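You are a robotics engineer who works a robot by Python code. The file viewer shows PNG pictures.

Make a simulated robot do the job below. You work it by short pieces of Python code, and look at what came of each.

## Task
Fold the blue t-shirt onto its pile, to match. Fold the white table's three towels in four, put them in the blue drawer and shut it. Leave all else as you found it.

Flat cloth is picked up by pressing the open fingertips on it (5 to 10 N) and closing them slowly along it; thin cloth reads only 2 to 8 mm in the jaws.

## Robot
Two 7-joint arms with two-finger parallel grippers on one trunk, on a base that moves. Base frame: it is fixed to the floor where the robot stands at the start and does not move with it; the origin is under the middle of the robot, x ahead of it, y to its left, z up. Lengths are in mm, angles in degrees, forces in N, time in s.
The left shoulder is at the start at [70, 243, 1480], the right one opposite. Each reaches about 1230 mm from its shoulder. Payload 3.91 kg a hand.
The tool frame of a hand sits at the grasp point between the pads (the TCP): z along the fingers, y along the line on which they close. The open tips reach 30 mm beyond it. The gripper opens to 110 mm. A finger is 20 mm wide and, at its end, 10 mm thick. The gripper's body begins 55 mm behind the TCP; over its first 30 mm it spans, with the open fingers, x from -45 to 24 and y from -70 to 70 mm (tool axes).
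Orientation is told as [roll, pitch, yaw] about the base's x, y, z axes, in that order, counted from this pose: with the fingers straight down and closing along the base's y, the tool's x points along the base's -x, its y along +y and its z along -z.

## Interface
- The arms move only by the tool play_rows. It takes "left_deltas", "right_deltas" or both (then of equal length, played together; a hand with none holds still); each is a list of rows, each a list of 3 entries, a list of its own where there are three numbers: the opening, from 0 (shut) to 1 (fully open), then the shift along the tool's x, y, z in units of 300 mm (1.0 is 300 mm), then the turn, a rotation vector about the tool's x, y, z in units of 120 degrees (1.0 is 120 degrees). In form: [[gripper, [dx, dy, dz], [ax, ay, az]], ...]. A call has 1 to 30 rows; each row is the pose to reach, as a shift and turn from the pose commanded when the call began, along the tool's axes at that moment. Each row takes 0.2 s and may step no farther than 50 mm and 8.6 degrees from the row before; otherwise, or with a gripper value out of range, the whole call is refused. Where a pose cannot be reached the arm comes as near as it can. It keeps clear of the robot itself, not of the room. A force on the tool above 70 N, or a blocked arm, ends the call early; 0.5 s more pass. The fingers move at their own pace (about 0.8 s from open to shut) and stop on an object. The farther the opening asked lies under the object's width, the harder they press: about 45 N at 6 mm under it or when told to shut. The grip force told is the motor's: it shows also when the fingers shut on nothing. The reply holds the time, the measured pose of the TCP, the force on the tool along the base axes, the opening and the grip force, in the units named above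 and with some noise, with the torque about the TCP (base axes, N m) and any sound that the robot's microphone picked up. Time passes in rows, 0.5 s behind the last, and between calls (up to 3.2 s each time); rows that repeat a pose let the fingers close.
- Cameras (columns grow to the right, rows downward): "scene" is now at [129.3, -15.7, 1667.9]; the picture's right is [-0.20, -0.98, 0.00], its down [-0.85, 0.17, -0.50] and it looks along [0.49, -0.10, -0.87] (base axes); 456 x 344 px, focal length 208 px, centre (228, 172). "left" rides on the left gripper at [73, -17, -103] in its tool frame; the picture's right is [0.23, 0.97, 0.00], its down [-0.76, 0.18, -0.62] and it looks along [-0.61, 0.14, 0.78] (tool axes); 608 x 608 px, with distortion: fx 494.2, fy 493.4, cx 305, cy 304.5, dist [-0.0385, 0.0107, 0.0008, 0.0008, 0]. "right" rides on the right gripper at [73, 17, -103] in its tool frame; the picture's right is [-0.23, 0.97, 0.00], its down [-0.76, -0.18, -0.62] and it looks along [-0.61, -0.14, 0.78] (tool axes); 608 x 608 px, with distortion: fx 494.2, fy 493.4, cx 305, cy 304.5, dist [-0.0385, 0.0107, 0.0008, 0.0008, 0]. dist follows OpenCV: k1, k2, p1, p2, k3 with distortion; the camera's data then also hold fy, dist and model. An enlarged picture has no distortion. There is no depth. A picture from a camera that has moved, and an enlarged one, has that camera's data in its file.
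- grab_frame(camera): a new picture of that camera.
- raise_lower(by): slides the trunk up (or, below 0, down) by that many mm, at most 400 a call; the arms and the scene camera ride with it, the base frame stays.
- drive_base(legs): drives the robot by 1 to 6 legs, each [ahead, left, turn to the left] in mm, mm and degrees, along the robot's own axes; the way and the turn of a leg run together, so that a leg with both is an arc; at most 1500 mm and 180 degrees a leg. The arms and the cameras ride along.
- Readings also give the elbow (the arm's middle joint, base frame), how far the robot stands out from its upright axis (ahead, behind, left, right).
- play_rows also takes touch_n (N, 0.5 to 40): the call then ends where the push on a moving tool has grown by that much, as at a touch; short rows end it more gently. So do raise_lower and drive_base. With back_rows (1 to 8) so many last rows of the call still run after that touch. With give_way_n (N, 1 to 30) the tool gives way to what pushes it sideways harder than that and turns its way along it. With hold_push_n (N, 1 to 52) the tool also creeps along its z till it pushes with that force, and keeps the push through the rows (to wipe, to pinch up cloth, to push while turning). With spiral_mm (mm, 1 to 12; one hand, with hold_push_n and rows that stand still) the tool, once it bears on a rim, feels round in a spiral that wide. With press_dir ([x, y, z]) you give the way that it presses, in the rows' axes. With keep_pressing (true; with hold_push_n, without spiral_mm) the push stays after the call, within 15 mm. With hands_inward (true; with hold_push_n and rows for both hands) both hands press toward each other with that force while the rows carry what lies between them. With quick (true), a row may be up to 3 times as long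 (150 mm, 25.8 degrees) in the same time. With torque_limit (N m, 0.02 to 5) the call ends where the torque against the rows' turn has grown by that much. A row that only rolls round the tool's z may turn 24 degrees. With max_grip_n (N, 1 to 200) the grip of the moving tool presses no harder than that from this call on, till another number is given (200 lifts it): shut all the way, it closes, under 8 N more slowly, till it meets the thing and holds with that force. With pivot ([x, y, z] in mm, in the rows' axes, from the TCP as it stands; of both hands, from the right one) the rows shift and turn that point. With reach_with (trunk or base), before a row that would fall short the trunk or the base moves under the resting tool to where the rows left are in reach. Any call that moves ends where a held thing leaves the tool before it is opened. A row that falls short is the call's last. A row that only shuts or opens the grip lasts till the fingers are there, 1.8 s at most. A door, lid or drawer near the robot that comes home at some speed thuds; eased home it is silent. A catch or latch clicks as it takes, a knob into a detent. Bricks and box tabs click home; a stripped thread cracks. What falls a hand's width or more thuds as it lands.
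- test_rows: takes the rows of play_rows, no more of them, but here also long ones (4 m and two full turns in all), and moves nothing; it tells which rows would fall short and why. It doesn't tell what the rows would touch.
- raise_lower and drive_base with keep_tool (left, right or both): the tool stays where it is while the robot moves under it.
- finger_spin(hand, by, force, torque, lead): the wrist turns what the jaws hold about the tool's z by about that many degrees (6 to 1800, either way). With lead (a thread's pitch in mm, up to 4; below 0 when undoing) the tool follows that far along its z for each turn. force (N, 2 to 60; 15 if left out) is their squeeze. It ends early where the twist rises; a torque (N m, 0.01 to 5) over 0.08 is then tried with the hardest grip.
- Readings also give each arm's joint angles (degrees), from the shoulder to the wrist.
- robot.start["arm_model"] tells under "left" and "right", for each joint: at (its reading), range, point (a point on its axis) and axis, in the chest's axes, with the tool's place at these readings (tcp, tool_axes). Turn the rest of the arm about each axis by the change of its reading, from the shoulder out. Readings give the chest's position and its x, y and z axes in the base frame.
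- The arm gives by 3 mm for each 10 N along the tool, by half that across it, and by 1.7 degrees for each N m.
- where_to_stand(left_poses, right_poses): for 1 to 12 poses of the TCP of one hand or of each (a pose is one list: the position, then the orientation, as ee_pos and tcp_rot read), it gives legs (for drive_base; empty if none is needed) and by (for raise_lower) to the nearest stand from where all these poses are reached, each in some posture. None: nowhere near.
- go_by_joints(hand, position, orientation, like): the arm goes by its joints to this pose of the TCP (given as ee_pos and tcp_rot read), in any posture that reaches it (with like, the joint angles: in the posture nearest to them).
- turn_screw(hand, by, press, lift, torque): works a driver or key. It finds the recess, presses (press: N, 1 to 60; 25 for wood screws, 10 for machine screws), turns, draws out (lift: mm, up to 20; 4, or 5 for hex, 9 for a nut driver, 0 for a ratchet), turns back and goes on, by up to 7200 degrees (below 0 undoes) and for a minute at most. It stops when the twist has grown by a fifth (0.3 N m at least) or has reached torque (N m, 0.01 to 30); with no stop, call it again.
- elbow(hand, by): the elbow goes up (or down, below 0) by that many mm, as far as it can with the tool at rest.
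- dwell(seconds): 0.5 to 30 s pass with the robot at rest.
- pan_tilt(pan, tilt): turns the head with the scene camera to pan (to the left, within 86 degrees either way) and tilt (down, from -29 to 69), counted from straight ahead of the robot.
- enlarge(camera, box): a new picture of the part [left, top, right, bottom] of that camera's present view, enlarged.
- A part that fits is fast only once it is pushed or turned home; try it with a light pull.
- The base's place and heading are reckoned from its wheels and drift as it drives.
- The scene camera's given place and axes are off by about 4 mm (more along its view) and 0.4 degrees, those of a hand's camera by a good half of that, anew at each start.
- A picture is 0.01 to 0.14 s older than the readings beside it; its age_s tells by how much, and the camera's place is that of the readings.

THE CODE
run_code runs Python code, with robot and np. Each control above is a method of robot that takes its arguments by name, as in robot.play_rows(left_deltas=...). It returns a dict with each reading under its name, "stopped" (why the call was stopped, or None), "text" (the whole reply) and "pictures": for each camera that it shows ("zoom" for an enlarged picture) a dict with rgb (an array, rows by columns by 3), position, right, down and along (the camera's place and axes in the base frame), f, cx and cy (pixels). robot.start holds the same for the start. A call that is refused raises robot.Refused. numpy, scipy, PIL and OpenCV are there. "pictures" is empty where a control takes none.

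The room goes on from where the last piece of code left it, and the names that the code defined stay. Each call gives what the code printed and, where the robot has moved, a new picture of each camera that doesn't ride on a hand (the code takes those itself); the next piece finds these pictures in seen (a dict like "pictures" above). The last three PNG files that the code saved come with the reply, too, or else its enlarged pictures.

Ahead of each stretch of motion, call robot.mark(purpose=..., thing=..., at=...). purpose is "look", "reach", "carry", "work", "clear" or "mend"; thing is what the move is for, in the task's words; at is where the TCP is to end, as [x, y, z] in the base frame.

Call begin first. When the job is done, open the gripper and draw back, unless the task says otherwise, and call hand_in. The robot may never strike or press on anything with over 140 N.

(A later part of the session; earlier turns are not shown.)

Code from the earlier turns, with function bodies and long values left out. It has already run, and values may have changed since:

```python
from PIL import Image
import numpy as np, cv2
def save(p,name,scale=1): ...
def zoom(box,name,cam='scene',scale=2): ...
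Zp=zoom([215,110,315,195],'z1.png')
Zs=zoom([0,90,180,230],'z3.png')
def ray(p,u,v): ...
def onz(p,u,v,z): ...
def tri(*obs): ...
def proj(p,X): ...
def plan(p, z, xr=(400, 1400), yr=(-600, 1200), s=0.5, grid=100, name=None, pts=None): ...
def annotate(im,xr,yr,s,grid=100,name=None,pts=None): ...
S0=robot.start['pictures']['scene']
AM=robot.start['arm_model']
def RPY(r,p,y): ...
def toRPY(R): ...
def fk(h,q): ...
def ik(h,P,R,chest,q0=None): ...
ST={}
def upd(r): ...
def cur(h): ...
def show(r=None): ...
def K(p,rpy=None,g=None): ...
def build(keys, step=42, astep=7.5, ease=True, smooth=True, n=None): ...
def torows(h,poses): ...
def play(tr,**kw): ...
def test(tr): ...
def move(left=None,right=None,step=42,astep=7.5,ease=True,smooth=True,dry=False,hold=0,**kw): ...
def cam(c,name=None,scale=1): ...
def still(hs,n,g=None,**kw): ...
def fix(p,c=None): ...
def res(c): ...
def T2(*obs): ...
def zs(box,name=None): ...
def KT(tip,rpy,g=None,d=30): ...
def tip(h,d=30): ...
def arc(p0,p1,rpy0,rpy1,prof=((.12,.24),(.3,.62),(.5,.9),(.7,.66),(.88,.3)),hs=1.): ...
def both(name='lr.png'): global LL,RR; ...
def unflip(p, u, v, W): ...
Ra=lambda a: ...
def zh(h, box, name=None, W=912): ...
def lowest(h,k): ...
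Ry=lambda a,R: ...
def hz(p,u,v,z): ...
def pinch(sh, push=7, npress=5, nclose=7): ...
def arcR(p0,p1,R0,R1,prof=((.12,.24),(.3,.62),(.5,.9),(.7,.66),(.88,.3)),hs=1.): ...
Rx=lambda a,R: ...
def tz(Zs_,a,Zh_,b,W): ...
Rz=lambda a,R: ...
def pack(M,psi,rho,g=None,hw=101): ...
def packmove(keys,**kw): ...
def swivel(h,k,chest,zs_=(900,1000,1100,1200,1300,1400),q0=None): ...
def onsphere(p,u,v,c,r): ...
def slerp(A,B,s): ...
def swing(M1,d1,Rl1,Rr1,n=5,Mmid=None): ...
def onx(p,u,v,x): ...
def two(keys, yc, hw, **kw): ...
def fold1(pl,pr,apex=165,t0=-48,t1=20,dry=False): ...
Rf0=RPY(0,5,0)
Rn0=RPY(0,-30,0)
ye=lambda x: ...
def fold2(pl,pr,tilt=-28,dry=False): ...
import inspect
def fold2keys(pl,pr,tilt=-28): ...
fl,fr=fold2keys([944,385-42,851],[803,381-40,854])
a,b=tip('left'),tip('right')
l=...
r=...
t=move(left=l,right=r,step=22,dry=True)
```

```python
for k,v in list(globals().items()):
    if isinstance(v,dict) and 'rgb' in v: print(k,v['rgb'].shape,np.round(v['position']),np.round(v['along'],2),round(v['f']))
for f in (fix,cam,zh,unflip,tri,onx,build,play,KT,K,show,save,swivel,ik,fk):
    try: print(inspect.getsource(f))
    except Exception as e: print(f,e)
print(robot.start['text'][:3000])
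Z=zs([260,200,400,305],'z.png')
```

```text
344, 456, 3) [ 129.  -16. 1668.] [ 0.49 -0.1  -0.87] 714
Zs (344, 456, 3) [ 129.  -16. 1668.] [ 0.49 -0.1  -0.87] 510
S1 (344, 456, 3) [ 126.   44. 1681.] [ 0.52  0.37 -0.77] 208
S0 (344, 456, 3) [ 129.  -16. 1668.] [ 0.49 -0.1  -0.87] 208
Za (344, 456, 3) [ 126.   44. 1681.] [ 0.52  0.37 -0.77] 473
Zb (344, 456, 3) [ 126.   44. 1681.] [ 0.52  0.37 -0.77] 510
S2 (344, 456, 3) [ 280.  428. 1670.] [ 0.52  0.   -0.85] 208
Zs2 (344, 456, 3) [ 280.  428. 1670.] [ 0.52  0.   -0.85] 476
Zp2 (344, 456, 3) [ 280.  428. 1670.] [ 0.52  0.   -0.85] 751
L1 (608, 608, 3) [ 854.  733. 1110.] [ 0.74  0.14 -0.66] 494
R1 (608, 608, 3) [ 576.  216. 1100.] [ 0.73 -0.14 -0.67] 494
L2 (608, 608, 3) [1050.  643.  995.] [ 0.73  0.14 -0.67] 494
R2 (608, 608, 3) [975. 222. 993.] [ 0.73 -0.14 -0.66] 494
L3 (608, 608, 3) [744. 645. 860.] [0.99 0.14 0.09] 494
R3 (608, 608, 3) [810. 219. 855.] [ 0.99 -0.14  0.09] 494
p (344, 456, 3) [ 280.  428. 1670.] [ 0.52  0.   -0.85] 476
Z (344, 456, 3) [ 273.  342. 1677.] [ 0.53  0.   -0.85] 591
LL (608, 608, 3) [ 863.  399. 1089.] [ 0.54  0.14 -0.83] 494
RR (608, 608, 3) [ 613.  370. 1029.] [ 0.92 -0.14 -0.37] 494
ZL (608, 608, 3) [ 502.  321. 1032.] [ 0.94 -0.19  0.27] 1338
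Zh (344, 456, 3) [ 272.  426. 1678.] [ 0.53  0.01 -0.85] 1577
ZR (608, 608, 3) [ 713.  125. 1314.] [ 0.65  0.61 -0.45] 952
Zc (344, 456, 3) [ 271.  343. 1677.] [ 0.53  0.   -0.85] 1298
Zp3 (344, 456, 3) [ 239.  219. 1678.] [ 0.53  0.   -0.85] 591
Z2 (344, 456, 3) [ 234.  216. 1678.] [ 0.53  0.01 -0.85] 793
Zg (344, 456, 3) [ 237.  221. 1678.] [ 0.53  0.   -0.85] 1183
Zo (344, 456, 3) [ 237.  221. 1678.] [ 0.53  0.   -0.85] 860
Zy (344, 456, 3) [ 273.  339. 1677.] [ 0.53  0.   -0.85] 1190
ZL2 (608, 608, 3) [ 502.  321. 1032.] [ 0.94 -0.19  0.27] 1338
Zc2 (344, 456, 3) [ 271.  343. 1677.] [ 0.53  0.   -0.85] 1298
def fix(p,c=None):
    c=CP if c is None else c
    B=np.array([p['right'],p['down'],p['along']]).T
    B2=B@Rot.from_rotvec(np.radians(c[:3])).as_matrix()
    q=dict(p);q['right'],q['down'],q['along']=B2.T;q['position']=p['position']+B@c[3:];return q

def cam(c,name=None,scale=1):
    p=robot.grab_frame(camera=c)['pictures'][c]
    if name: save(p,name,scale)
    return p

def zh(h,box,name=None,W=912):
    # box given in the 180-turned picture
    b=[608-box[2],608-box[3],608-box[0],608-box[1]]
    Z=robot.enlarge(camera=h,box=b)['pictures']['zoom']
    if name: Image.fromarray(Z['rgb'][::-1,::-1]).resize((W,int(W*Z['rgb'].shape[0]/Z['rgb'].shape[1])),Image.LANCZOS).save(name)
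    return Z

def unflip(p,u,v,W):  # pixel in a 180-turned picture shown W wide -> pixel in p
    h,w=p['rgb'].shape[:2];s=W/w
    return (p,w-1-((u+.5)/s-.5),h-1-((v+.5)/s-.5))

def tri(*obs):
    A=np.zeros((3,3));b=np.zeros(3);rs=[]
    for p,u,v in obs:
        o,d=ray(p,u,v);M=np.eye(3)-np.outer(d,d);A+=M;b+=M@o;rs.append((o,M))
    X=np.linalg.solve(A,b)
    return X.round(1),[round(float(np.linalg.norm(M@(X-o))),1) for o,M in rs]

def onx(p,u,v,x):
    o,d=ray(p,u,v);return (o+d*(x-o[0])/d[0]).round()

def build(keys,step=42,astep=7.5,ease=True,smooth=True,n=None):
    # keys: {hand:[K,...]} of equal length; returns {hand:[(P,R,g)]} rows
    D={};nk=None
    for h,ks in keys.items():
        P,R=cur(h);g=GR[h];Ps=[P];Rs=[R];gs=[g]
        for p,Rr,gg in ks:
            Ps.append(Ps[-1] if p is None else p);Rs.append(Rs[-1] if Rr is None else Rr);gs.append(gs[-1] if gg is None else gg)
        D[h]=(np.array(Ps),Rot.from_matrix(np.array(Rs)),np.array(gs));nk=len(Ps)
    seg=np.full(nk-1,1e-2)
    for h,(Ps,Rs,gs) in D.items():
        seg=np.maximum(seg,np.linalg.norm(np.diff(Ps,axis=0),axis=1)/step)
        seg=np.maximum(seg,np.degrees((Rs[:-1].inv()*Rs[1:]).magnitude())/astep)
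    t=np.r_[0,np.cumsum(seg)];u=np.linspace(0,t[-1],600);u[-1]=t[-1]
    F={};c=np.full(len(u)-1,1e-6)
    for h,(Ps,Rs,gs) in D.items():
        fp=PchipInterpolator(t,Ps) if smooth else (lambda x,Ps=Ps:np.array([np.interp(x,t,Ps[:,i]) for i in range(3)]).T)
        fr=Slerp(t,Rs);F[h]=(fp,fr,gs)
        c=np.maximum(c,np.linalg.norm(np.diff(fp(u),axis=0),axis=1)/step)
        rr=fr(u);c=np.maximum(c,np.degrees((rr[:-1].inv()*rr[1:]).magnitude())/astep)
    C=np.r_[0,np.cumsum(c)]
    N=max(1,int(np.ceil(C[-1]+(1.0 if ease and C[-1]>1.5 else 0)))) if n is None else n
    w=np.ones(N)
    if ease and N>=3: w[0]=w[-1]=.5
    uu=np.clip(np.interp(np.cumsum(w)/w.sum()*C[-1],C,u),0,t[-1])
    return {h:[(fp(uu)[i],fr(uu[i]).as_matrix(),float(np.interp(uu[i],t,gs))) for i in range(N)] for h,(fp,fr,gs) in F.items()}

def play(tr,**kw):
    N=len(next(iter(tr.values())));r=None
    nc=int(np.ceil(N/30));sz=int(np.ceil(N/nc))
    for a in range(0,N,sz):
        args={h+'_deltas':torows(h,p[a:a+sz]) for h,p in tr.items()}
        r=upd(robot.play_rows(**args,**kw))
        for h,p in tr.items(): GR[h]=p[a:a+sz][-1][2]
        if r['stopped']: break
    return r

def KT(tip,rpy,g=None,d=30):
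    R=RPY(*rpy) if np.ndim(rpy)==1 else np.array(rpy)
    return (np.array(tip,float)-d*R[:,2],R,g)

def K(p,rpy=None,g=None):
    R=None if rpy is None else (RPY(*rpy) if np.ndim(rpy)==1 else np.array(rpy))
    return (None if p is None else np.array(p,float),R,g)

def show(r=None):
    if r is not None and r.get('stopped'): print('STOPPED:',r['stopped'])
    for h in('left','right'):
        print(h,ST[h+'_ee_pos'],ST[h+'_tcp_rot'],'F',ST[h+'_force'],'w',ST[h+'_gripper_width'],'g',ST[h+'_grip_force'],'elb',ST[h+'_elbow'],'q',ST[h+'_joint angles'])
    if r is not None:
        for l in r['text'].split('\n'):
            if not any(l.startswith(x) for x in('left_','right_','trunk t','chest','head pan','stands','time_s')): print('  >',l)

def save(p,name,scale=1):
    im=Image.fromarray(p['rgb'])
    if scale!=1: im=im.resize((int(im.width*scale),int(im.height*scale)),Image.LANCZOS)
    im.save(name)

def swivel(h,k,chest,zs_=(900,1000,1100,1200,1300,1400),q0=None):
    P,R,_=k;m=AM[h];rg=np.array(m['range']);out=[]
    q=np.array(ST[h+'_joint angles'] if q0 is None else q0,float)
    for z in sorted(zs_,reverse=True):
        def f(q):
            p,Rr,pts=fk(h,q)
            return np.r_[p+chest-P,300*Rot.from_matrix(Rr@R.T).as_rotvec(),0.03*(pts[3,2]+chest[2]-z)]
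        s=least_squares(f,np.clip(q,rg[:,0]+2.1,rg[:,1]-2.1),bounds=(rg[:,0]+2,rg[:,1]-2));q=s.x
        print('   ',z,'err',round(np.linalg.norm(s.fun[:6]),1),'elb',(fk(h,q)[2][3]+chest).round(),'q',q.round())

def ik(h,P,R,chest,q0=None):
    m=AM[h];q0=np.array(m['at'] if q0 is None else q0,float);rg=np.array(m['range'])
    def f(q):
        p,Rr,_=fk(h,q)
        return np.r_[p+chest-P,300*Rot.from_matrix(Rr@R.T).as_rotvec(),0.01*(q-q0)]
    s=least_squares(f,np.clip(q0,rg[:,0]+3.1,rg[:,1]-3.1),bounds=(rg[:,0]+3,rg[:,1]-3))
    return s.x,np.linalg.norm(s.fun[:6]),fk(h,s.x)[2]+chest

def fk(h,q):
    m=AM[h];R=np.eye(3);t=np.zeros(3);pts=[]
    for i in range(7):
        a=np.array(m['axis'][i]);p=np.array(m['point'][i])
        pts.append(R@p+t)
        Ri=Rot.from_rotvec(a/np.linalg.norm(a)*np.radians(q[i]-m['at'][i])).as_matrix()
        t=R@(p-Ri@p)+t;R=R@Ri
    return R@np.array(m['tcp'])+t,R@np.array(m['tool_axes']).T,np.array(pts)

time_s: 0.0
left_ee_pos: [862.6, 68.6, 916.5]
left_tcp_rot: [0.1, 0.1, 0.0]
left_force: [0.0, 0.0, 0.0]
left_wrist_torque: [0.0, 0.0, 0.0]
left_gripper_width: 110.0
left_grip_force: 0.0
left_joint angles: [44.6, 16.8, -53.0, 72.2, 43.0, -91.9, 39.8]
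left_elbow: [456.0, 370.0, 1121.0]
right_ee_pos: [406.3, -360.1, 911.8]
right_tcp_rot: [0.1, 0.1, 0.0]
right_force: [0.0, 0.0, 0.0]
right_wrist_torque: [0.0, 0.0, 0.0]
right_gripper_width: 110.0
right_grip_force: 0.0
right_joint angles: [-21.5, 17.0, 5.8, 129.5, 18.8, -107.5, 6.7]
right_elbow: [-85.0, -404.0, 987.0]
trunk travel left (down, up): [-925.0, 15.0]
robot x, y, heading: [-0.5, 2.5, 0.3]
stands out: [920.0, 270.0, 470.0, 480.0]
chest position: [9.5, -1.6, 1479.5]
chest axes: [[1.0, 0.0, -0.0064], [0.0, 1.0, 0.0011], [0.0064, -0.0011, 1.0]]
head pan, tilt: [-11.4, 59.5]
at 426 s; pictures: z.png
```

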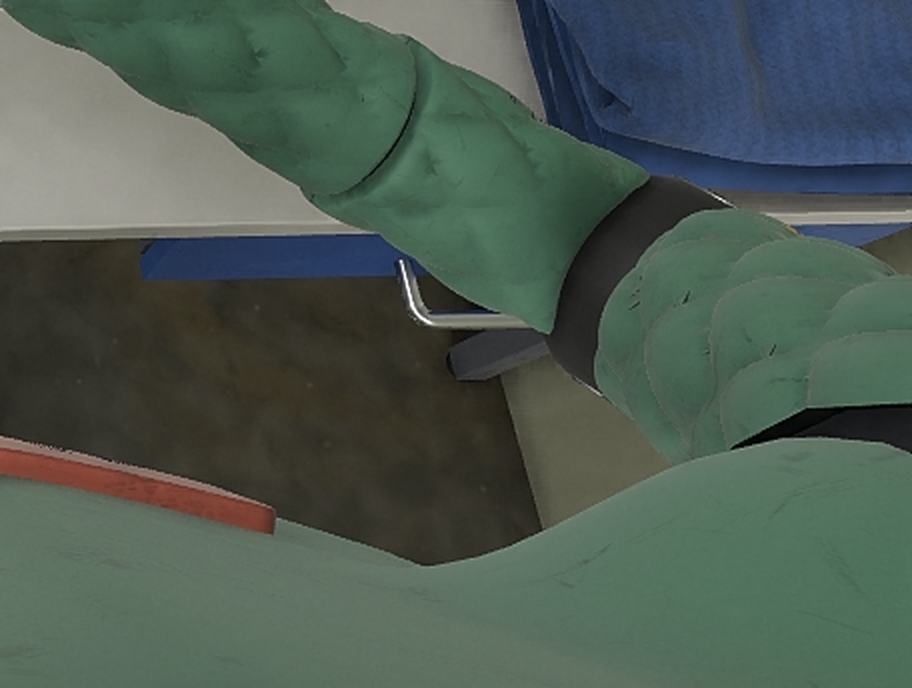

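```python
Zd=Z
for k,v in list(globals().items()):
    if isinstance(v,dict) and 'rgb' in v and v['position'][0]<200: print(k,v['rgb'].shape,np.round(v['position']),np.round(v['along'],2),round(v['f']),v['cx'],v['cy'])
save(S0,'a.png',3)
save(Zs,'b.png',2)
```

```text
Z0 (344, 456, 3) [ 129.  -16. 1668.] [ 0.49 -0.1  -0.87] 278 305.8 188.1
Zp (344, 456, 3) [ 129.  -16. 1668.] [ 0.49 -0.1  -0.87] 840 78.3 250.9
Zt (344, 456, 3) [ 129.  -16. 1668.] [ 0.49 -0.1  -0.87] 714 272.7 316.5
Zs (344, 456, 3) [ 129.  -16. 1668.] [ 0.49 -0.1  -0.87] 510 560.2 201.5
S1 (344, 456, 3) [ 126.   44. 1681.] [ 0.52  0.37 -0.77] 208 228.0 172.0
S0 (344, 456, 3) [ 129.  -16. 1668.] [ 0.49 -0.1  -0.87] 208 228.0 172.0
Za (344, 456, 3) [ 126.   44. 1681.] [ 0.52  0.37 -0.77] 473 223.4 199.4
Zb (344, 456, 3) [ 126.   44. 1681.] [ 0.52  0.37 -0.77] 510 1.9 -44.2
at 426 s; pictures: a.png, b.png
```

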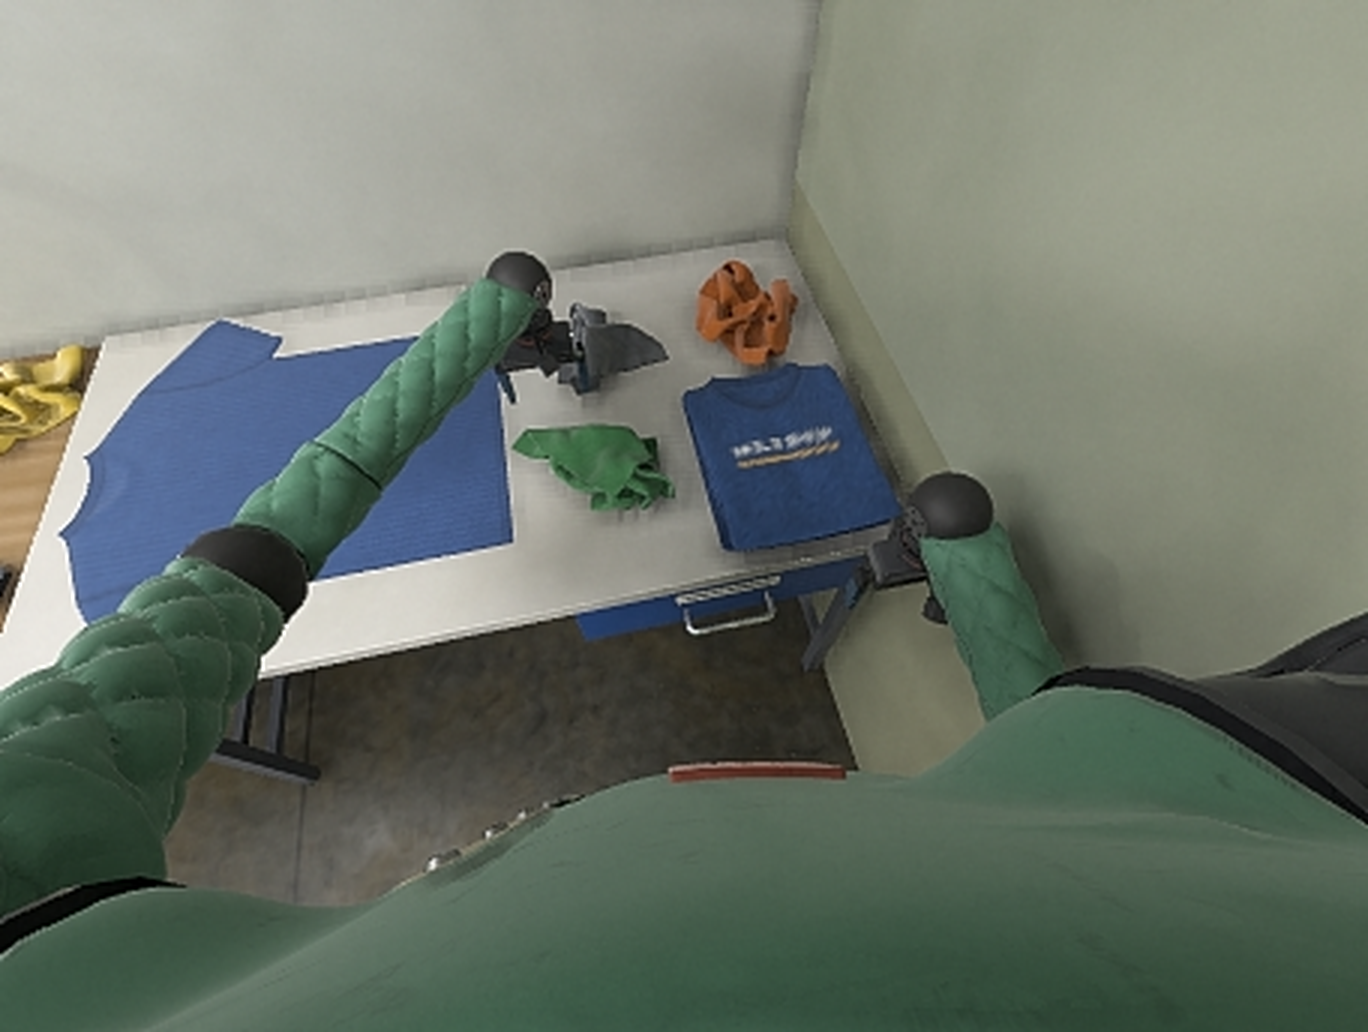

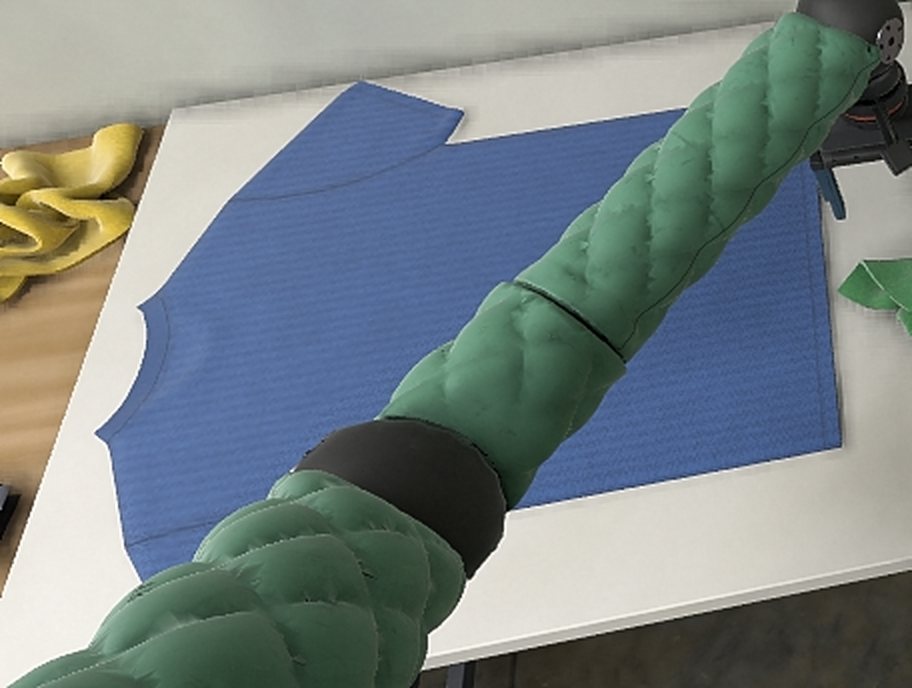

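```python
S0f=fix(S0)
def o0(u,v): return (S0f,(u+.5)/3-.5,(v+.5)/3-.5)
def od(u,v): return (Zd,(u+.5)/2-.5,(v+.5)/2-.5)
print('handle left corner',tri(o0(692,632),od(422,320)))
print('handle left root',tri(o0(686,607),od(401,262)))
print('drawer lower left',tri(o0(586,640),od(141,279)))
for z in (690,710,730): print(z,[onz(*o0(*uv),z).round() for uv in((692,632),(774,616),(686,607),(768,592))])
print('table edge',onz(*o0(600,600),820),onz(*od(200,228),820),onz(*od(200,238),795))
save(Zp,'a.png',2)
print(AM['right']['range'])
```

```text
handle left corner (array([477.5, -93.6, 694.4]), [1.2, 1.2])
handle left root (array([520.8, -91.7, 691.1]), [4.4, 4.4])
drawer lower left (array([518.1,  84.7, 642. ]), [1.7, 1.7])
690 [array([480., -94., 690.]), array([ 480., -235.,  690.]), array([526., -94., 690.]), array([ 525., -237.,  690.])]
710 [array([473., -93., 710.]), array([ 473., -231.,  710.]), array([518., -92., 710.]), array([ 517., -232.,  710.])]
730 [array([466., -91., 730.]), array([ 466., -226.,  730.]), array([510., -90., 730.]), array([ 508., -228.,  730.])]
table edge [509.47979481  39.41857077 820.        ] [505.85958639  88.21892714 820.        ] [506.2529187   81.84138582 795.        ]
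[[-66.0, 170.0], [-23.0, 147.0], [-147.0, 147.0], [2.0, 144.0], [-164.0, 164.0], [-115.0, 115.0], [-172.0, 172.0]]
at 426 s; pictures: a.png
```

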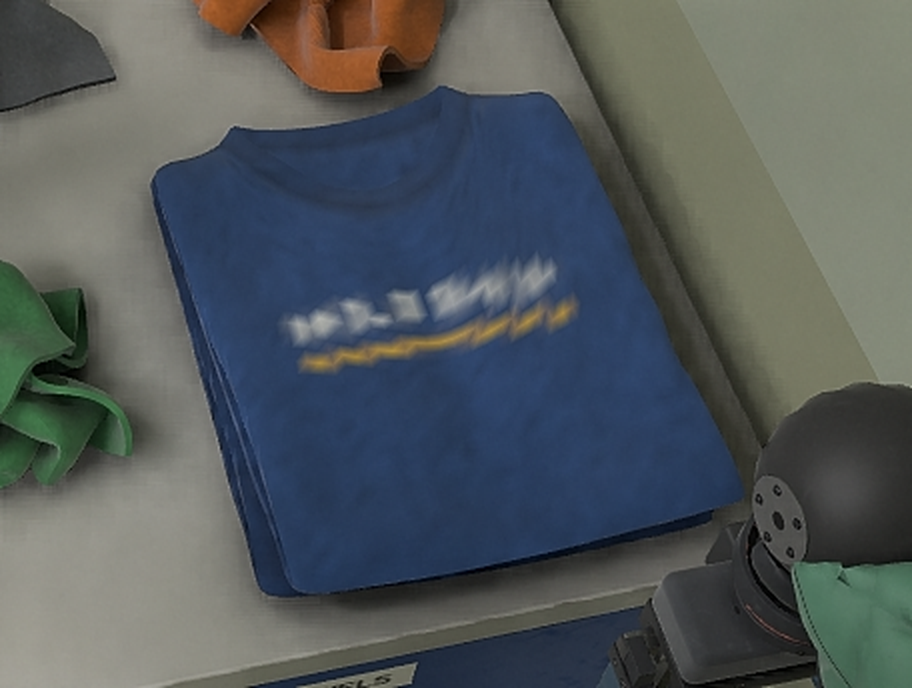

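```python
ch=np.array(ST['chest position'])+[0,70,0]
for yaw in (90,-90):
  for tl in (-45,-60):
    Rh=Ry(tl,RPY(0,0,yaw))
    for x in (470,120):
        print('yaw',yaw,'tilt',tl,'x',x,'z-axis',Rh[:,2].round(2),'cam side',Rh[:,0].round(2))
        swivel('right',K([x,-164,699],Rh),ch,zs_=(1000,1150))
print('towels')
for y in (265,470,675):
    print(y);swivel('right',KT([872,y,825],RPY(0,0,0)),ch,zs_=(1100,1200,1300))
print('drawer')
for y in (-70,-220,-350):
    print(y);swivel('right',KT([330,y,660],RPY(0,0,0)),ch,zs_=(1100,1200,1300))
```

```text
yaw 90 tilt -45 x 470 z-axis [ 0.71  0.   -0.71] cam side [-0. -1. -0.]
    1150 err 0.0 elb [ -52. -168. 1150.] q [-44.  39.   2.  98.  20. -10. -71.]
    1000 err 0.0 elb [ -34.  129. 1000.] q [ -31.    2.   36.   98.   58.  -43. -148.]
yaw 90 tilt -45 x 120 z-axis [ 0.71  0.   -0.71] cam side [-0. -1. -0.]
    1150 err 0.1 elb [ 280. -298. 1215.] q [  20.   62. -145.   94.  -64.  -85.   71.]
    1000 err 0.2 elb [ 280. -297. 1215.] q [  20.   62. -145.   94.  -64.  -85.   71.]
yaw 90 tilt -60 x 470 z-axis [ 0.87  0.   -0.5 ] cam side [-0. -1. -0.]
    1150 err 0.0 elb [ -46. -172. 1150.] q [ -43.   39.   -2.   93. -124.  -13.   73.]
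    1000 err 0.1 elb [ -69. -125. 1124.] q [ -43.   33.    5.   93. -162.   -8.  105.]
yaw 90 tilt -60 x 120 z-axis [ 0.87  0.   -0.5 ] cam side [-0. -1. -0.]
    1150 err 0.0 elb [ 271. -269. 1168.] q [  16.   56. -145.   87.  -65. -102.   74.]
    1000 err 0.2 elb [ 271. -268. 1168.] q [  16.   56. -145.   87.  -65. -102.   74.]
yaw -90 tilt -45 x 470 z-axis [ 0.71  0.   -0.71] cam side [-0.  1. -0.]
    1150 err 0.0 elb [ -52. -168. 1150.] q [-44.  39.   2.  98.  20. -10. 109.]
    1000 err 0.0 elb [ -34.  129. 1000.] q [-31.   2.  36.  98.  58. -43.  32.]
yaw -90 tilt -45 x 120 z-axis [ 0.71  0.   -0.71] cam side [-0.  1. -0.]
    1150 err 0.1 elb [-233.  128. 1176.] q [-59.   2.  36.  94. -72.  36. 170.]
    1000 err 0.6 elb [-232.  131. 1174.] q [-59.   2.  36.  94. -72.  36. 170.]
yaw -90 tilt -60 x 470 z-axis [ 0.87  0.   -0.5 ] cam side [-0.  1. -0.]
    1150 err 0.0 elb [ -46. -172. 1150.] q [-43.  39.  -2.  93.  56.  13.  73.]
    1000 err 0.1 elb [ -86.  -41. 1081.] q [-41.  22.  15.  93. -56.  13. 170.]
yaw -90 tilt -60 x 120 z-axis [ 0.87  0.   -0.5 ] cam side [-0.  1. -0.]
    1150 err 0.0 elb [-216.  143. 1150.] q [-56.   0.  38.  87. -50.  46. 148.]
    1000 err 0.0 elb [  -7.  291. 1000.] q [-25. -17.  84.  87. -94.  82. 161.]
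towels
265
    1300 err 0.0 elb [ 645. -101. 1300.] q [  68.   34. -108.   89.   71.  -61.   63.]
    1200 err 0.0 elb [ 581. -111. 1200.] q [ 52.  35. -83.  89.  59. -74.  56.]
    1100 err 0.0 elb [ 510.  -76. 1100.] q [ 35.  30. -58.  89.  45. -87.  46.]
470
    1300 err 0.0 elb [ 714.   69. 1300.] q [  71.   14. -113.   80.   75.  -60.   73.]
    1200 err 0.0 elb [ 659.   44. 1200.] q [ 58.  17. -92.  80.  61. -74.  67.]
    1100 err 0.0 elb [ 584.   65. 1100.] q [ 42.  15. -69.  80.  45. -87.  58.]
675
    1300 err 0.0 elb [ 713.  275. 1300.] q [  72.   -8. -118.   60.   86.  -60.   73.]
    1200 err 0.0 elb [ 670.  244. 1200.] q [ 58.  -4. -94.  60.  63. -74.  69.]
    1100 err 0.0 elb [ 586.  268. 1100.] q [ 42.  -7. -65.  60.  36. -87.  57.]
drawer
-70
    1300 err 0.0 elb [ 276. -337. 1300.] q [  21.   73. -103.  110.   16.  -37.   81.]
    1200 err 0.0 elb [ -20. -231. 1200.] q [-46.  49. -11. 110.  29. -54.  27.]
    1100 err 0.0 elb [-118.  -29. 1100.] q [-45.  21.  11. 110.  25. -68.  -3.]
-220
    1300 err 0.0 elb [  78. -323. 1300.] q [-46.  67. -17. 100.  44. -36.  28.]
    1200 err 0.0 elb [ -55. -209. 1200.] q [-49.  44.   7. 100.  43. -53.   2.]
    1100 err 0.0 elb [ -92.  -66. 1100.] q [-43.  24.  23. 100.  36. -67. -17.]
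-350
    1300 err 0.0 elb [  60. -317. 1300.] q [-49.  65.  -6.  87.  65. -35.   0.]
    1200 err 0.0 elb [ -33. -223. 1200.] q [-47.  46.  14.  87.  55. -53. -15.]
    1100 err 0.0 elb [ -51. -111. 1100.] q [-39.  29.  29.  87.  44. -67. -29.]
at 426 s; pictures: none, as the robot has not moved
```

```python
def sim(h,keys,chest,q0=None,P0=None):
    q=np.array(ST[h+'_joint angles'] if q0 is None else q0,float)
    tr=build({h:keys})[h]
    for i,(P,R,g) in enumerate(tr):
        q,e,pts=ik(h,P,R,chest,q)
        if i%4==0 or i==len(tr)-1: print('   ',P.round(),'q',q.round(),'elb',pts[3].round(),round(e,1))
off=np.array([120,-66,0.])
ch=np.array(ST['chest position'])
for yaw in (90,-90):
  for tl,sw in ((-50,0),(-55,25)):
    Rh=Ry(tl,Rx(-sw,RPY(0,0,yaw)))
    print(yaw,tl,sw,Rh[:,2].round(2),Rh[:,1].round(2))
    R0=cur('right')[1]
    a=Rh[:,2]
    G=np.array([470,-164,699.])
    ks=[K(np.array([480,100,960])+off,slerp(R0,Rh,.5),.4),K(np.array([370,-110,850])+off,slerp(R0,Rh,.9),.4),K(G-70*a+off,Rh,.4),K(G+off,Rh,.4),K(G+[-360,0,0]+off,Rh,.4)]
    sim('right',ks,ch)
```

```text
90 -50 0 [ 0.77  0.   -0.64] [-0.64  0.   -0.77]
    [722. 333. 976.] q [ 20.  25. -57. 120.   5. -94.  58.] elb [ 408.  -99. 1016.] 0.0
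    [662. 176. 971.] q [ 17.  46. -60. 131.   4. -86.  45.] elb [ 351. -270. 1110.] 0.0
    [595.  23. 959.] q [ 12.  69. -65. 136.  -6. -68.  37.] elb [ 275. -393. 1265.] 0.0
    [ 514. -111.  903.] q [  3.  83. -72. 129. -31. -52.  41.] elb [ 230. -432. 1381.] 0.0
    [ 511. -218.  787.] q [  1.  79. -74. 108. -54. -42.  46.] elb [ 225. -424. 1343.] 0.0
    [ 544. -230.  699.] q [  3.  70. -74.  95. -60. -37.  48.] elb [ 234. -396. 1264.] 0.0
    [ 377. -230.  699.] q [ -8.  73. -78.  98. -71. -50.  57.] elb [ 194. -406. 1288.] 0.0
    [ 230. -230.  699.] q [-17.  72. -83.  96. -78. -62.  62.] elb [ 160. -402. 1285.] 0.0
90 -55 25 [ 0.74 -0.42 -0.52] [-0.57  0.   -0.82]
    [722. 333. 976.] q [ 20.  25. -57. 120.   5. -95.  58.] elb [ 410.  -97. 1016.] 0.0
    [662. 176. 971.] q [ 19.  43. -61. 130.   4. -95.  46.] elb [ 364. -249. 1095.] 0.0
    [595.  23. 959.] q [ 15.  63. -66. 135.  -4. -88.  37.] elb [ 298. -367. 1220.] 0.0
    [ 517. -115.  907.] q [  7.  77. -74. 130. -22. -77.  35.] elb [ 244. -418. 1325.] 0.0
    [ 512. -191.  779.] q [  5.  71. -79. 110. -37. -72.  31.] elb [ 241. -398. 1269.] 0.0
    [ 544. -230.  699.] q [  7.  65. -79.  96. -40. -65.  33.] elb [ 253. -373. 1220.] 0.0
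    [ 377. -230.  699.] q [ -3.  67. -84. 100. -49. -75.  43.] elb [ 204. -385. 1239.] 0.0
    [ 230. -230.  699.] q [-12.  66. -88.  98. -56. -84.  51.] elb [ 163. -381. 1236.] 0.0
-90 -50 0 [ 0.77  0.   -0.64] [0.64 0.   0.77]
    [722. 333. 976.] q [ 19.  24. -55. 120.   4. -94.  61.] elb [ 397.  -95. 1010.] 0.0
    [662. 176. 971.] q [  2.  40. -41. 132.   5. -79.  78.] elb [ 255. -229. 1052.] 0.0
    [595.  23. 959.] q [-25.  54. -19. 135.   5. -56. 100.] elb [ 108. -328. 1165.] 0.0
    [ 514. -111.  903.] q [-52.  48.   5. 128.   3. -31. 114.] elb [ -44. -306. 1230.] 0.0
    [ 511. -218.  787.] q [-47.  42.   6. 108.   9. -13. 120.] elb [ -53. -264. 1180.] 0.0
    [ 544. -230.  699.] q [-36.  39.  -1.  95.   9.  -8. 120.] elb [  -4. -241. 1119.] 0.0
    [ 377. -230.  699.] q [-53.  33.   7.  98.   7.   2. 117.] elb [-120. -201. 1177.] 0.0
    [ 230. -230.  699.] q [-63.  27.  11.  96.  -2.  14. 121.] elb [-195. -153. 1229.] 0.0
-90 -55 25 [ 0.74 -0.42 -0.52] [0.57 0.   0.82]
    [722. 333. 976.] q [ 19.  24. -55. 120.   3. -94.  61.] elb [ 398.  -94. 1010.] 0.0
    [664. 182. 972.] q [  2.  39. -44. 131.  -5. -82.  81.] elb [ 260. -217. 1044.] 0.0
    [600.  33. 960.] q [-21.  50. -28. 135. -15. -66. 108.] elb [ 120. -306. 1134.] 0.0
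    [ 525. -102.  915.] q [-46.  49.  -6. 130. -29. -50. 136.] elb [ -17. -305. 1204.] 0.0
    [ 502. -187.  802.] q [-45.  32.   2. 113. -41. -36. 155.] elb [ -81. -189. 1129.] 0.0
    [ 575. -230.  699.] q [-31.  27.   1.  95. -46. -28. 161.] elb [  -0. -145. 1047.] 0.0
    [ 413. -230.  699.] q [-45.  16.  13.  99. -62. -16. 169.] elb [-126.  -57. 1088.] 0.0
    [ 250. -230.  699.] q [-47.  -8.  37.  99. -66.  14. 156.] elb [-160.  153. 1091.] 0.0
    [ 230. -230.  699.] q [-47. -10.  39.  98. -65.  17. 154.] elb [-161.  167. 1094.] 0.0
at 426 s; pictures: none, as the robot has not moved
```

```python
off=np.array([90,-68,0.])
Rh=Ry(-55,Rx(-15,RPY(0,0,90)));a=Rh[:,2];R0=cur('right')[1];G=np.array([470,-164,699.])
ks=[K(np.array([480,100,960])+off,slerp(R0,Rh,.5),.4),K(np.array([380,-100,850])+off,slerp(R0,Rh,.9),.4),K(G-70*a+off,Rh,.4),K(G+off,Rh,.4),K(G+[-380,0,0]+off,Rh,.4)]
sim('right',ks,ch)
t=move(right=ks,dry=True);print([k for k in t if k not in('pictures','text')])
for y in (265,470,675):
    t=move(right=[KT(np.array([872,y,825])+off,RPY(0,0,0))],dry=True)
    swivel('right',KT(np.array([872,y,825])+off,RPY(0,0,0)),ch,zs_=(1200,))
```

```text
[719. 334. 976.] q [ 20.  25. -57. 120.   4. -95.  58.] elb [ 408.  -97. 1015.] 0.0
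    [647. 187. 972.] q [ 17.  44. -61. 132.   2. -93.  48.] elb [ 354. -251. 1093.] 0.0
    [574.  40. 961.] q [ 12.  64. -67. 137.  -7. -83.  40.] elb [ 284. -373. 1226.] 0.0
    [498. -96. 912.] q [  4.  79. -74. 132. -28. -71.  39.] elb [ 234. -423. 1340.] 0.0
    [ 481. -194.  793.] q [  2.  75. -79. 113. -45. -63.  38.] elb [ 226. -414. 1310.] 0.0
    [ 529. -232.  699.] q [  5.  67. -78.  96. -50. -56.  40.] elb [ 241. -385. 1241.] 0.0
    [ 365. -232.  699.] q [ -6.  69. -83.  99. -59. -67.  49.] elb [ 197. -394. 1258.] 0.0
    [ 201. -232.  699.] q [-15.  68. -88.  96. -67. -79.  56.] elb [ 152. -387. 1250.] 0.0
    [ 180. -232.  699.] q [-16.  67. -89.  95. -67. -80.  57.] elb [ 146. -384. 1247.] 0.0
30 rows: every row is in reach
['stopped', 'every row is in reach']
9 rows: every row is in reach
    1200 err 0.0 elb [ 615. -129. 1200.] q [ 54.  29. -81.  75.  62. -74.  47.]
8 rows: right hand would fall short: row 5, 6, 7, 8 (row 5: the arm would meet the other arm; short by 36.0 mm and 4.0 degrees; the last pose is in reach with the trunk moved by -400.0 mm; with reach_with the robot looks for a place from which the rows are in reach)
    1200 err 0.0 elb [ 670.   26. 1200.] q [ 58.  12. -87.  65.  63. -74.  56.]
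10 rows: every row is in reach
    1200 err 0.0 elb [ 653.  245. 1200.] q [ 57. -12. -82.  39.  58. -74.  53.]
at 426 s; pictures: scene
```

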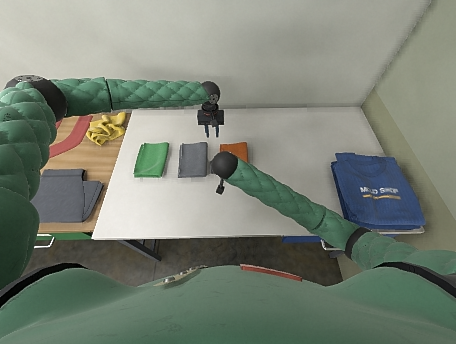

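```python
robot.mark(purpose='reach',thing='blue drawer',at=[410,-148,738])
r=upd(robot.drive_base(legs=[[-90,76,0]]));print(r['stopped'],ST['robot x, y, heading'])
R0=cur('right')[1];PL,RL=cur('left')
pre=G-85*a
ks=[K([470,130,965],slerp(R0,Rh,.45),.35),K([370,-80,860],slerp(R0,Rh,.88),.4),K(pre,Rh,.4)]
LP=np.array([520,760,1010.]);LR=RPY(0,-10,0)
kl=[K(PL+(LP-PL)*s+[0,0,15*np.sin(np.pi*s)],slerp(RL,LR,s),.3) for s in(.5,.85,1)]
t=move(left=kl,right=ks,dry=True)
if 'every row' in t['text']:
    move(left=kl,right=ks)
print(ST['stands out'])
RH=cam('right');Image.fromarray(RH['rgb'][::-1,::-1]).resize((912,912)).save('a.png')
Zd2=zs([250,170,400,283],'z.png')
```

```text
None [47.2, 416.0, 0.3]
19 rows: every row is in reach
left [521.2, 759.2, 1009.5] [0.0, -9.8, -0.1] F [0.0, 0.3, -0.2] w 32.2 g 0.1 elb [287.0, 1169.0, 1410.0] q [71.6, 74.0, -111.1, 134.6, 46.8, -64.0, 72.5]
right [402.7, -142.1, 745.6] [-55.9, 8.6, 77.4] F [0.4, 0.8, -0.4] w 44.9 g 0.2 elb [133.0, -329.0, 1278.0] q [1.8, 71.9, -77.9, 104.9, -49.1, -60.8, 38.0]
  > left joints allow a turn about the tool's z of: [250.0, -100.0]
  > right joints allow a turn about the tool's z of: [140.0, -220.0]
  > robot x, y, heading: [47.5, 415.7, 0.3]
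[510.0, 270.0, 840.0, 830.0]
at 433 s; pictures: scene, a.png, z.png
```

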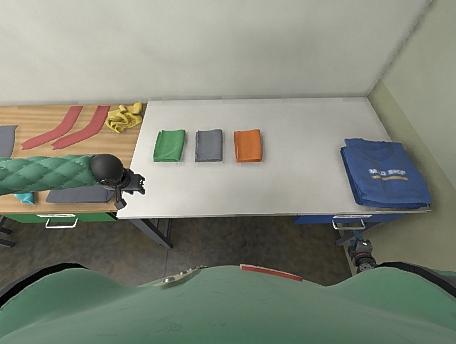

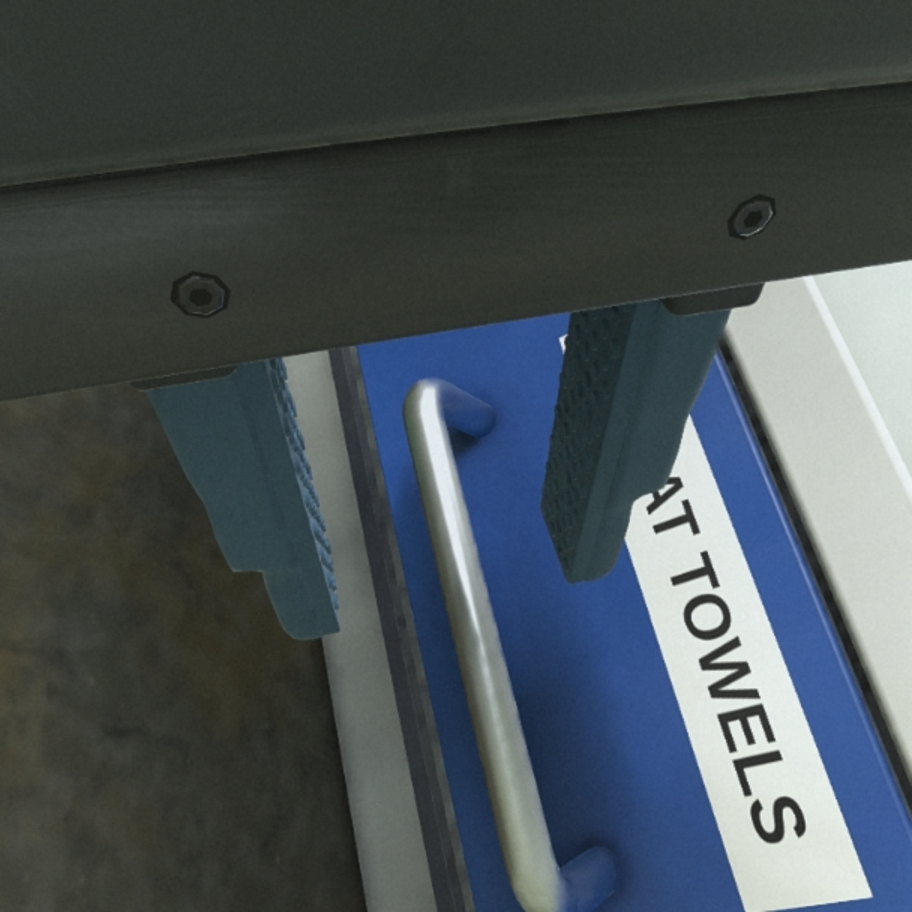

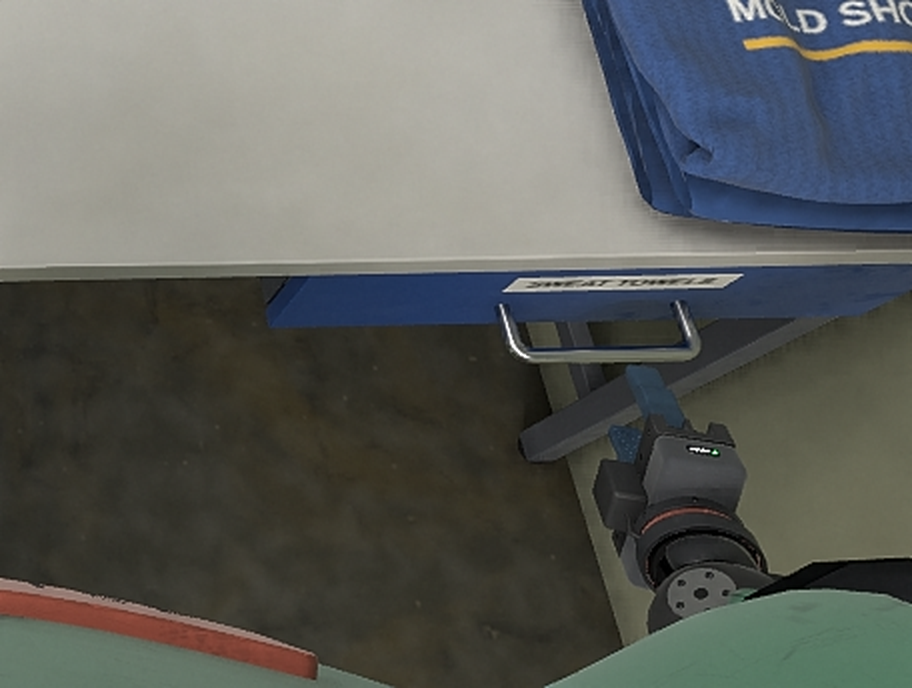

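```python
print(tz(Zd2,(522,355),RH,(427,400),912),tz(Zd2,(692,351),RH,(537,885),912))
print('roots',tz(Zd2,(502,306),RH,(478,420),912),tz(Zd2,(679,303),RH,(592,875),912))
print('label',tz(Zd2,(743,274),RH,(872,897),912))
print(cur('right')[0],cur('right')[1].round(3))
```

```text
(array([470.9, -85.7, 709.6]), [0.7, 0.7]) (array([ 474.6, -217.6,  707. ]), [2.2, 2.2])
roots (array([509.8, -80.6, 707.9]), [1.8, 1.8]) (array([ 514.5, -223.7,  703.5]), [1.6, 1.6])
label (array([ 513.5, -236.4,  771.9]), [0.4, 0.4])
[ 402.7 -142.1  745.6] [[-0.216 -0.574  0.79 ]
 [-0.965  0.001 -0.262]
 [ 0.15  -0.819 -0.554]]
at 433 s; pictures: none, as the robot has not moved
```

```python
BAR=np.array([472.7,-154,708.])
G=BAR-11*a
robot.mark(purpose='reach',thing='blue drawer',at=G.round().tolist())
move(right=[K(G-35*a,Rh,.34),K(G,Rh,.3)],step=25)
still(['right'],0,g=[0])
RH2=cam('right');Image.fromarray(RH2['rgb'][::-1,::-1]).resize((912,912)).save('a.png')
if 4<ST['right_gripper_width']<20:
    robot.mark(purpose='work',thing='blue drawer',at=(G+[-330,0,0]).round().tolist())
    P,R=cur('right')
    d=np.array([-1,-.012,0])
    tr={'right':[(P+d*s,R,0) for s in (3,8,16,28,44,64,86,108,130,152,172,188,200)]}
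    r=play(tr,give_way_n=10);show(r)
Zd3=zs([250,170,420,298],'z.png')
```

```text
left [521.1, 759.3, 1009.6] [0.0, -9.8, -0.1] F [0.3, 0.2, -0.4] w 32.2 g 0.1 elb [287.0, 1169.0, 1410.0] q [71.6, 74.0, -111.1, 134.6, 46.7, -64.0, 72.5]
right [463.3, -151.7, 713.6] [-55.8, 8.5, 78.0] F [0.2, 0.8, -0.4] w 31.9 g 0.0 elb [148.0, -314.0, 1246.0] q [5.0, 68.0, -75.7, 97.9, -47.5, -54.7, 36.5]
  > right joints allow a turn about the tool's z of: [310.0, -220.0]
  > robot x, y, heading: [47.5, 415.7, 0.3]
left [521.4, 759.0, 1009.6] [0.0, -9.8, -0.1] F [0.1, 0.2, -0.3] w 32.2 g 0.1 elb [287.0, 1169.0, 1410.0] q [71.6, 74.0, -111.1, 134.6, 46.7, -64.0, 72.5]
right [463.2, -151.2, 713.7] [-55.8, 8.8, 78.2] F [0.1, 0.6, -0.3] w 11.8 g 45.1 elb [148.0, -314.0, 1246.0] q [5.0, 68.0, -75.7, 98.0, -47.5, -54.8, 36.1]
  > right joints allow a turn about the tool's z of: [310.0, -220.0]
  > robot x, y, heading: [47.5, 415.7, 0.3]
left [520.9, 759.1, 1010.0] [0.1, -9.8, -0.1] F [0.1, 0.3, -0.5] w 32.2 g 0.0 elb [287.0, 1169.0, 1410.0] q [71.6, 74.0, -111.1, 134.5, 46.8, -64.0, 72.4]
right [266.1, -154.5, 713.7] [-56.2, 8.8, 78.1] F [6.1, -6.1, 1.9] w 11.8 g 44.8 elb [90.0, -325.0, 1269.0] q [-9.6, 70.7, -78.9, 101.4, -60.2, -67.7, 47.2]
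  > right joints allow a turn about the tool's z of: [130.0, -220.0]
  > robot x, y, heading: [47.5, 415.7, 0.3]
at 438 s; pictures: scene, a.png, z.png
```

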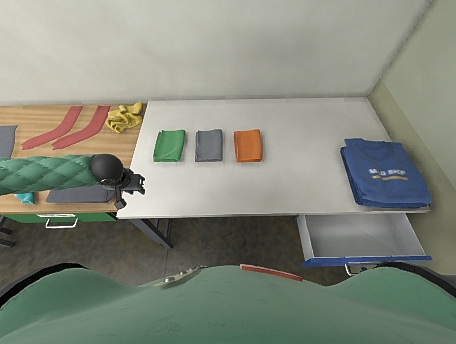

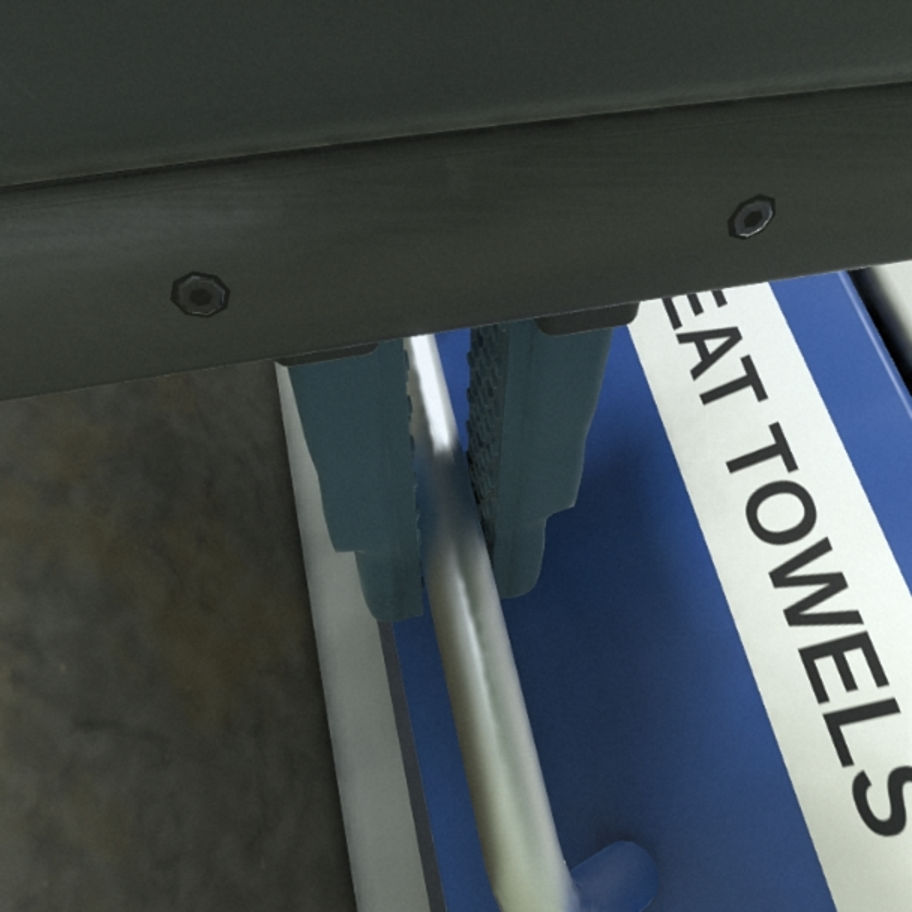

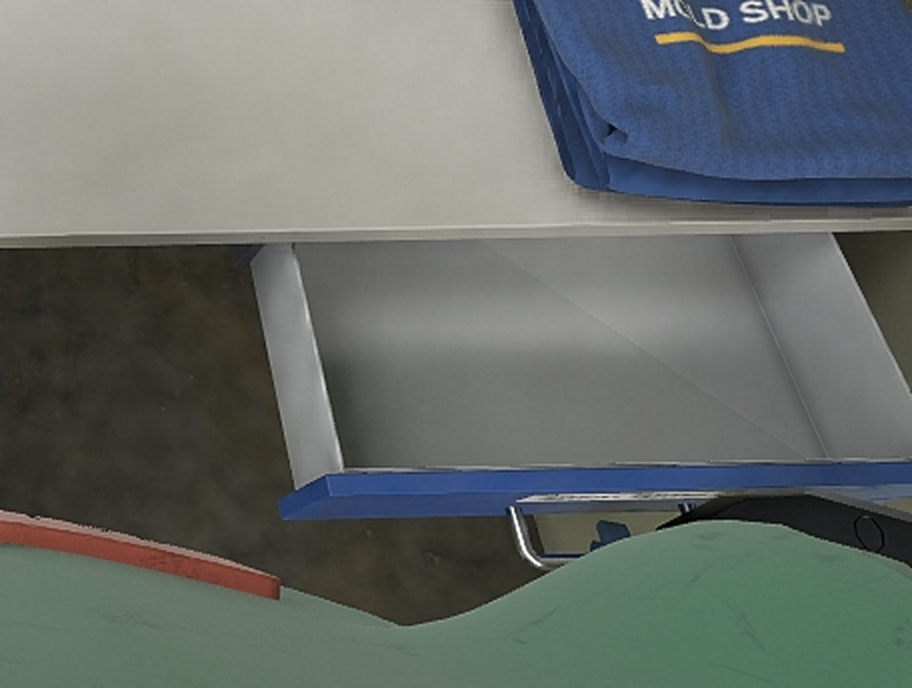

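```python
P,R=cur('right')
d=np.array([-1,-.028,0])
tr={'right':[(P+d*s+[0,-1,0],R,0) for s in np.arange(10,131,10)]}
r=play(tr,give_way_n=6,touch_n=14);show(r)
Zd3=zs([270,180,456,320],'z.png')
```

```text
left [520.9, 759.3, 1010.0] [0.0, -9.8, -0.1] F [0.0, 0.2, -0.5] w 32.2 g 0.0 elb [287.0, 1169.0, 1410.0] q [71.6, 74.0, -111.1, 134.5, 46.9, -64.0, 72.4]
right [136.1, -156.6, 713.8] [-56.2, 8.9, 78.4] F [4.9, 2.5, -0.3] w 11.8 g 44.7 elb [54.0, -320.0, 1267.0] q [-18.3, 69.6, -81.7, 99.2, -67.4, -76.1, 53.3]
  > right joints allow a turn about the tool's z of: [120.0, -230.0]
  > robot x, y, heading: [47.5, 415.7, 0.3]
at 444 s; pictures: scene, z.png
```

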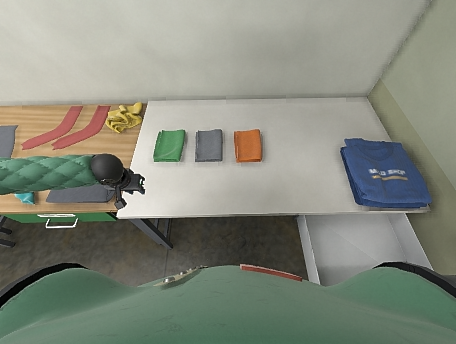

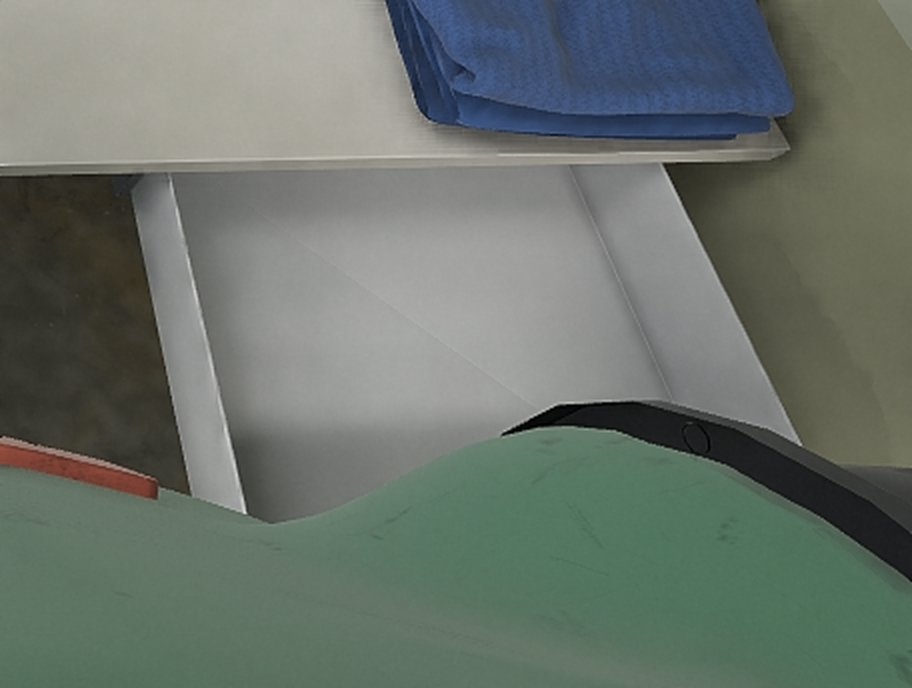

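```python
def oz(Z,u,v,z): return onz(Z,(u+.5)/2-.5,(v+.5)/2-.5,z).round(1)
for z in (760,775,790): print('top',z,oz(Zd3,205,345,z),oz(Zd3,750,343,z))
for z in (640,655,670): print('bot',z,oz(Zd3,163,345,z),oz(Zd3,640,325,z))
print('table edge',oz(Zd3,300,160,820),oz(Zd3,600,152,820),oz(Zd3,790,146,820))
Zt3=zs([140,115,280,180],'z.png')
Image.fromarray(np.array(plan(Zt3,835,xr=(720,1020),yr=(200,860),s=1.6,grid=50))).save('p.png')
```

```text
top 760 [362.9  66.8 760. ] [ 364.4 -401.2  760. ]
top 775 [359.8  72.5 775. ] [ 361.3 -387.8  775. ]
top 790 [356.7  78.2 790. ] [ 358.2 -374.4  790. ]
bot 640 [387.7  61.9 640. ] [ 406.3 -409.   640. ]
bot 655 [384.6  67.  655. ] [ 402.9 -397.   655. ]
bot 670 [381.5  72.2 670. ] [ 399.6 -385.1  670. ]
table edge [507.1 -28.  820. ] [ 514.3 -296.   820. ] [ 519.8 -467.   820. ]
at 444 s; pictures: z.png, p.png
```

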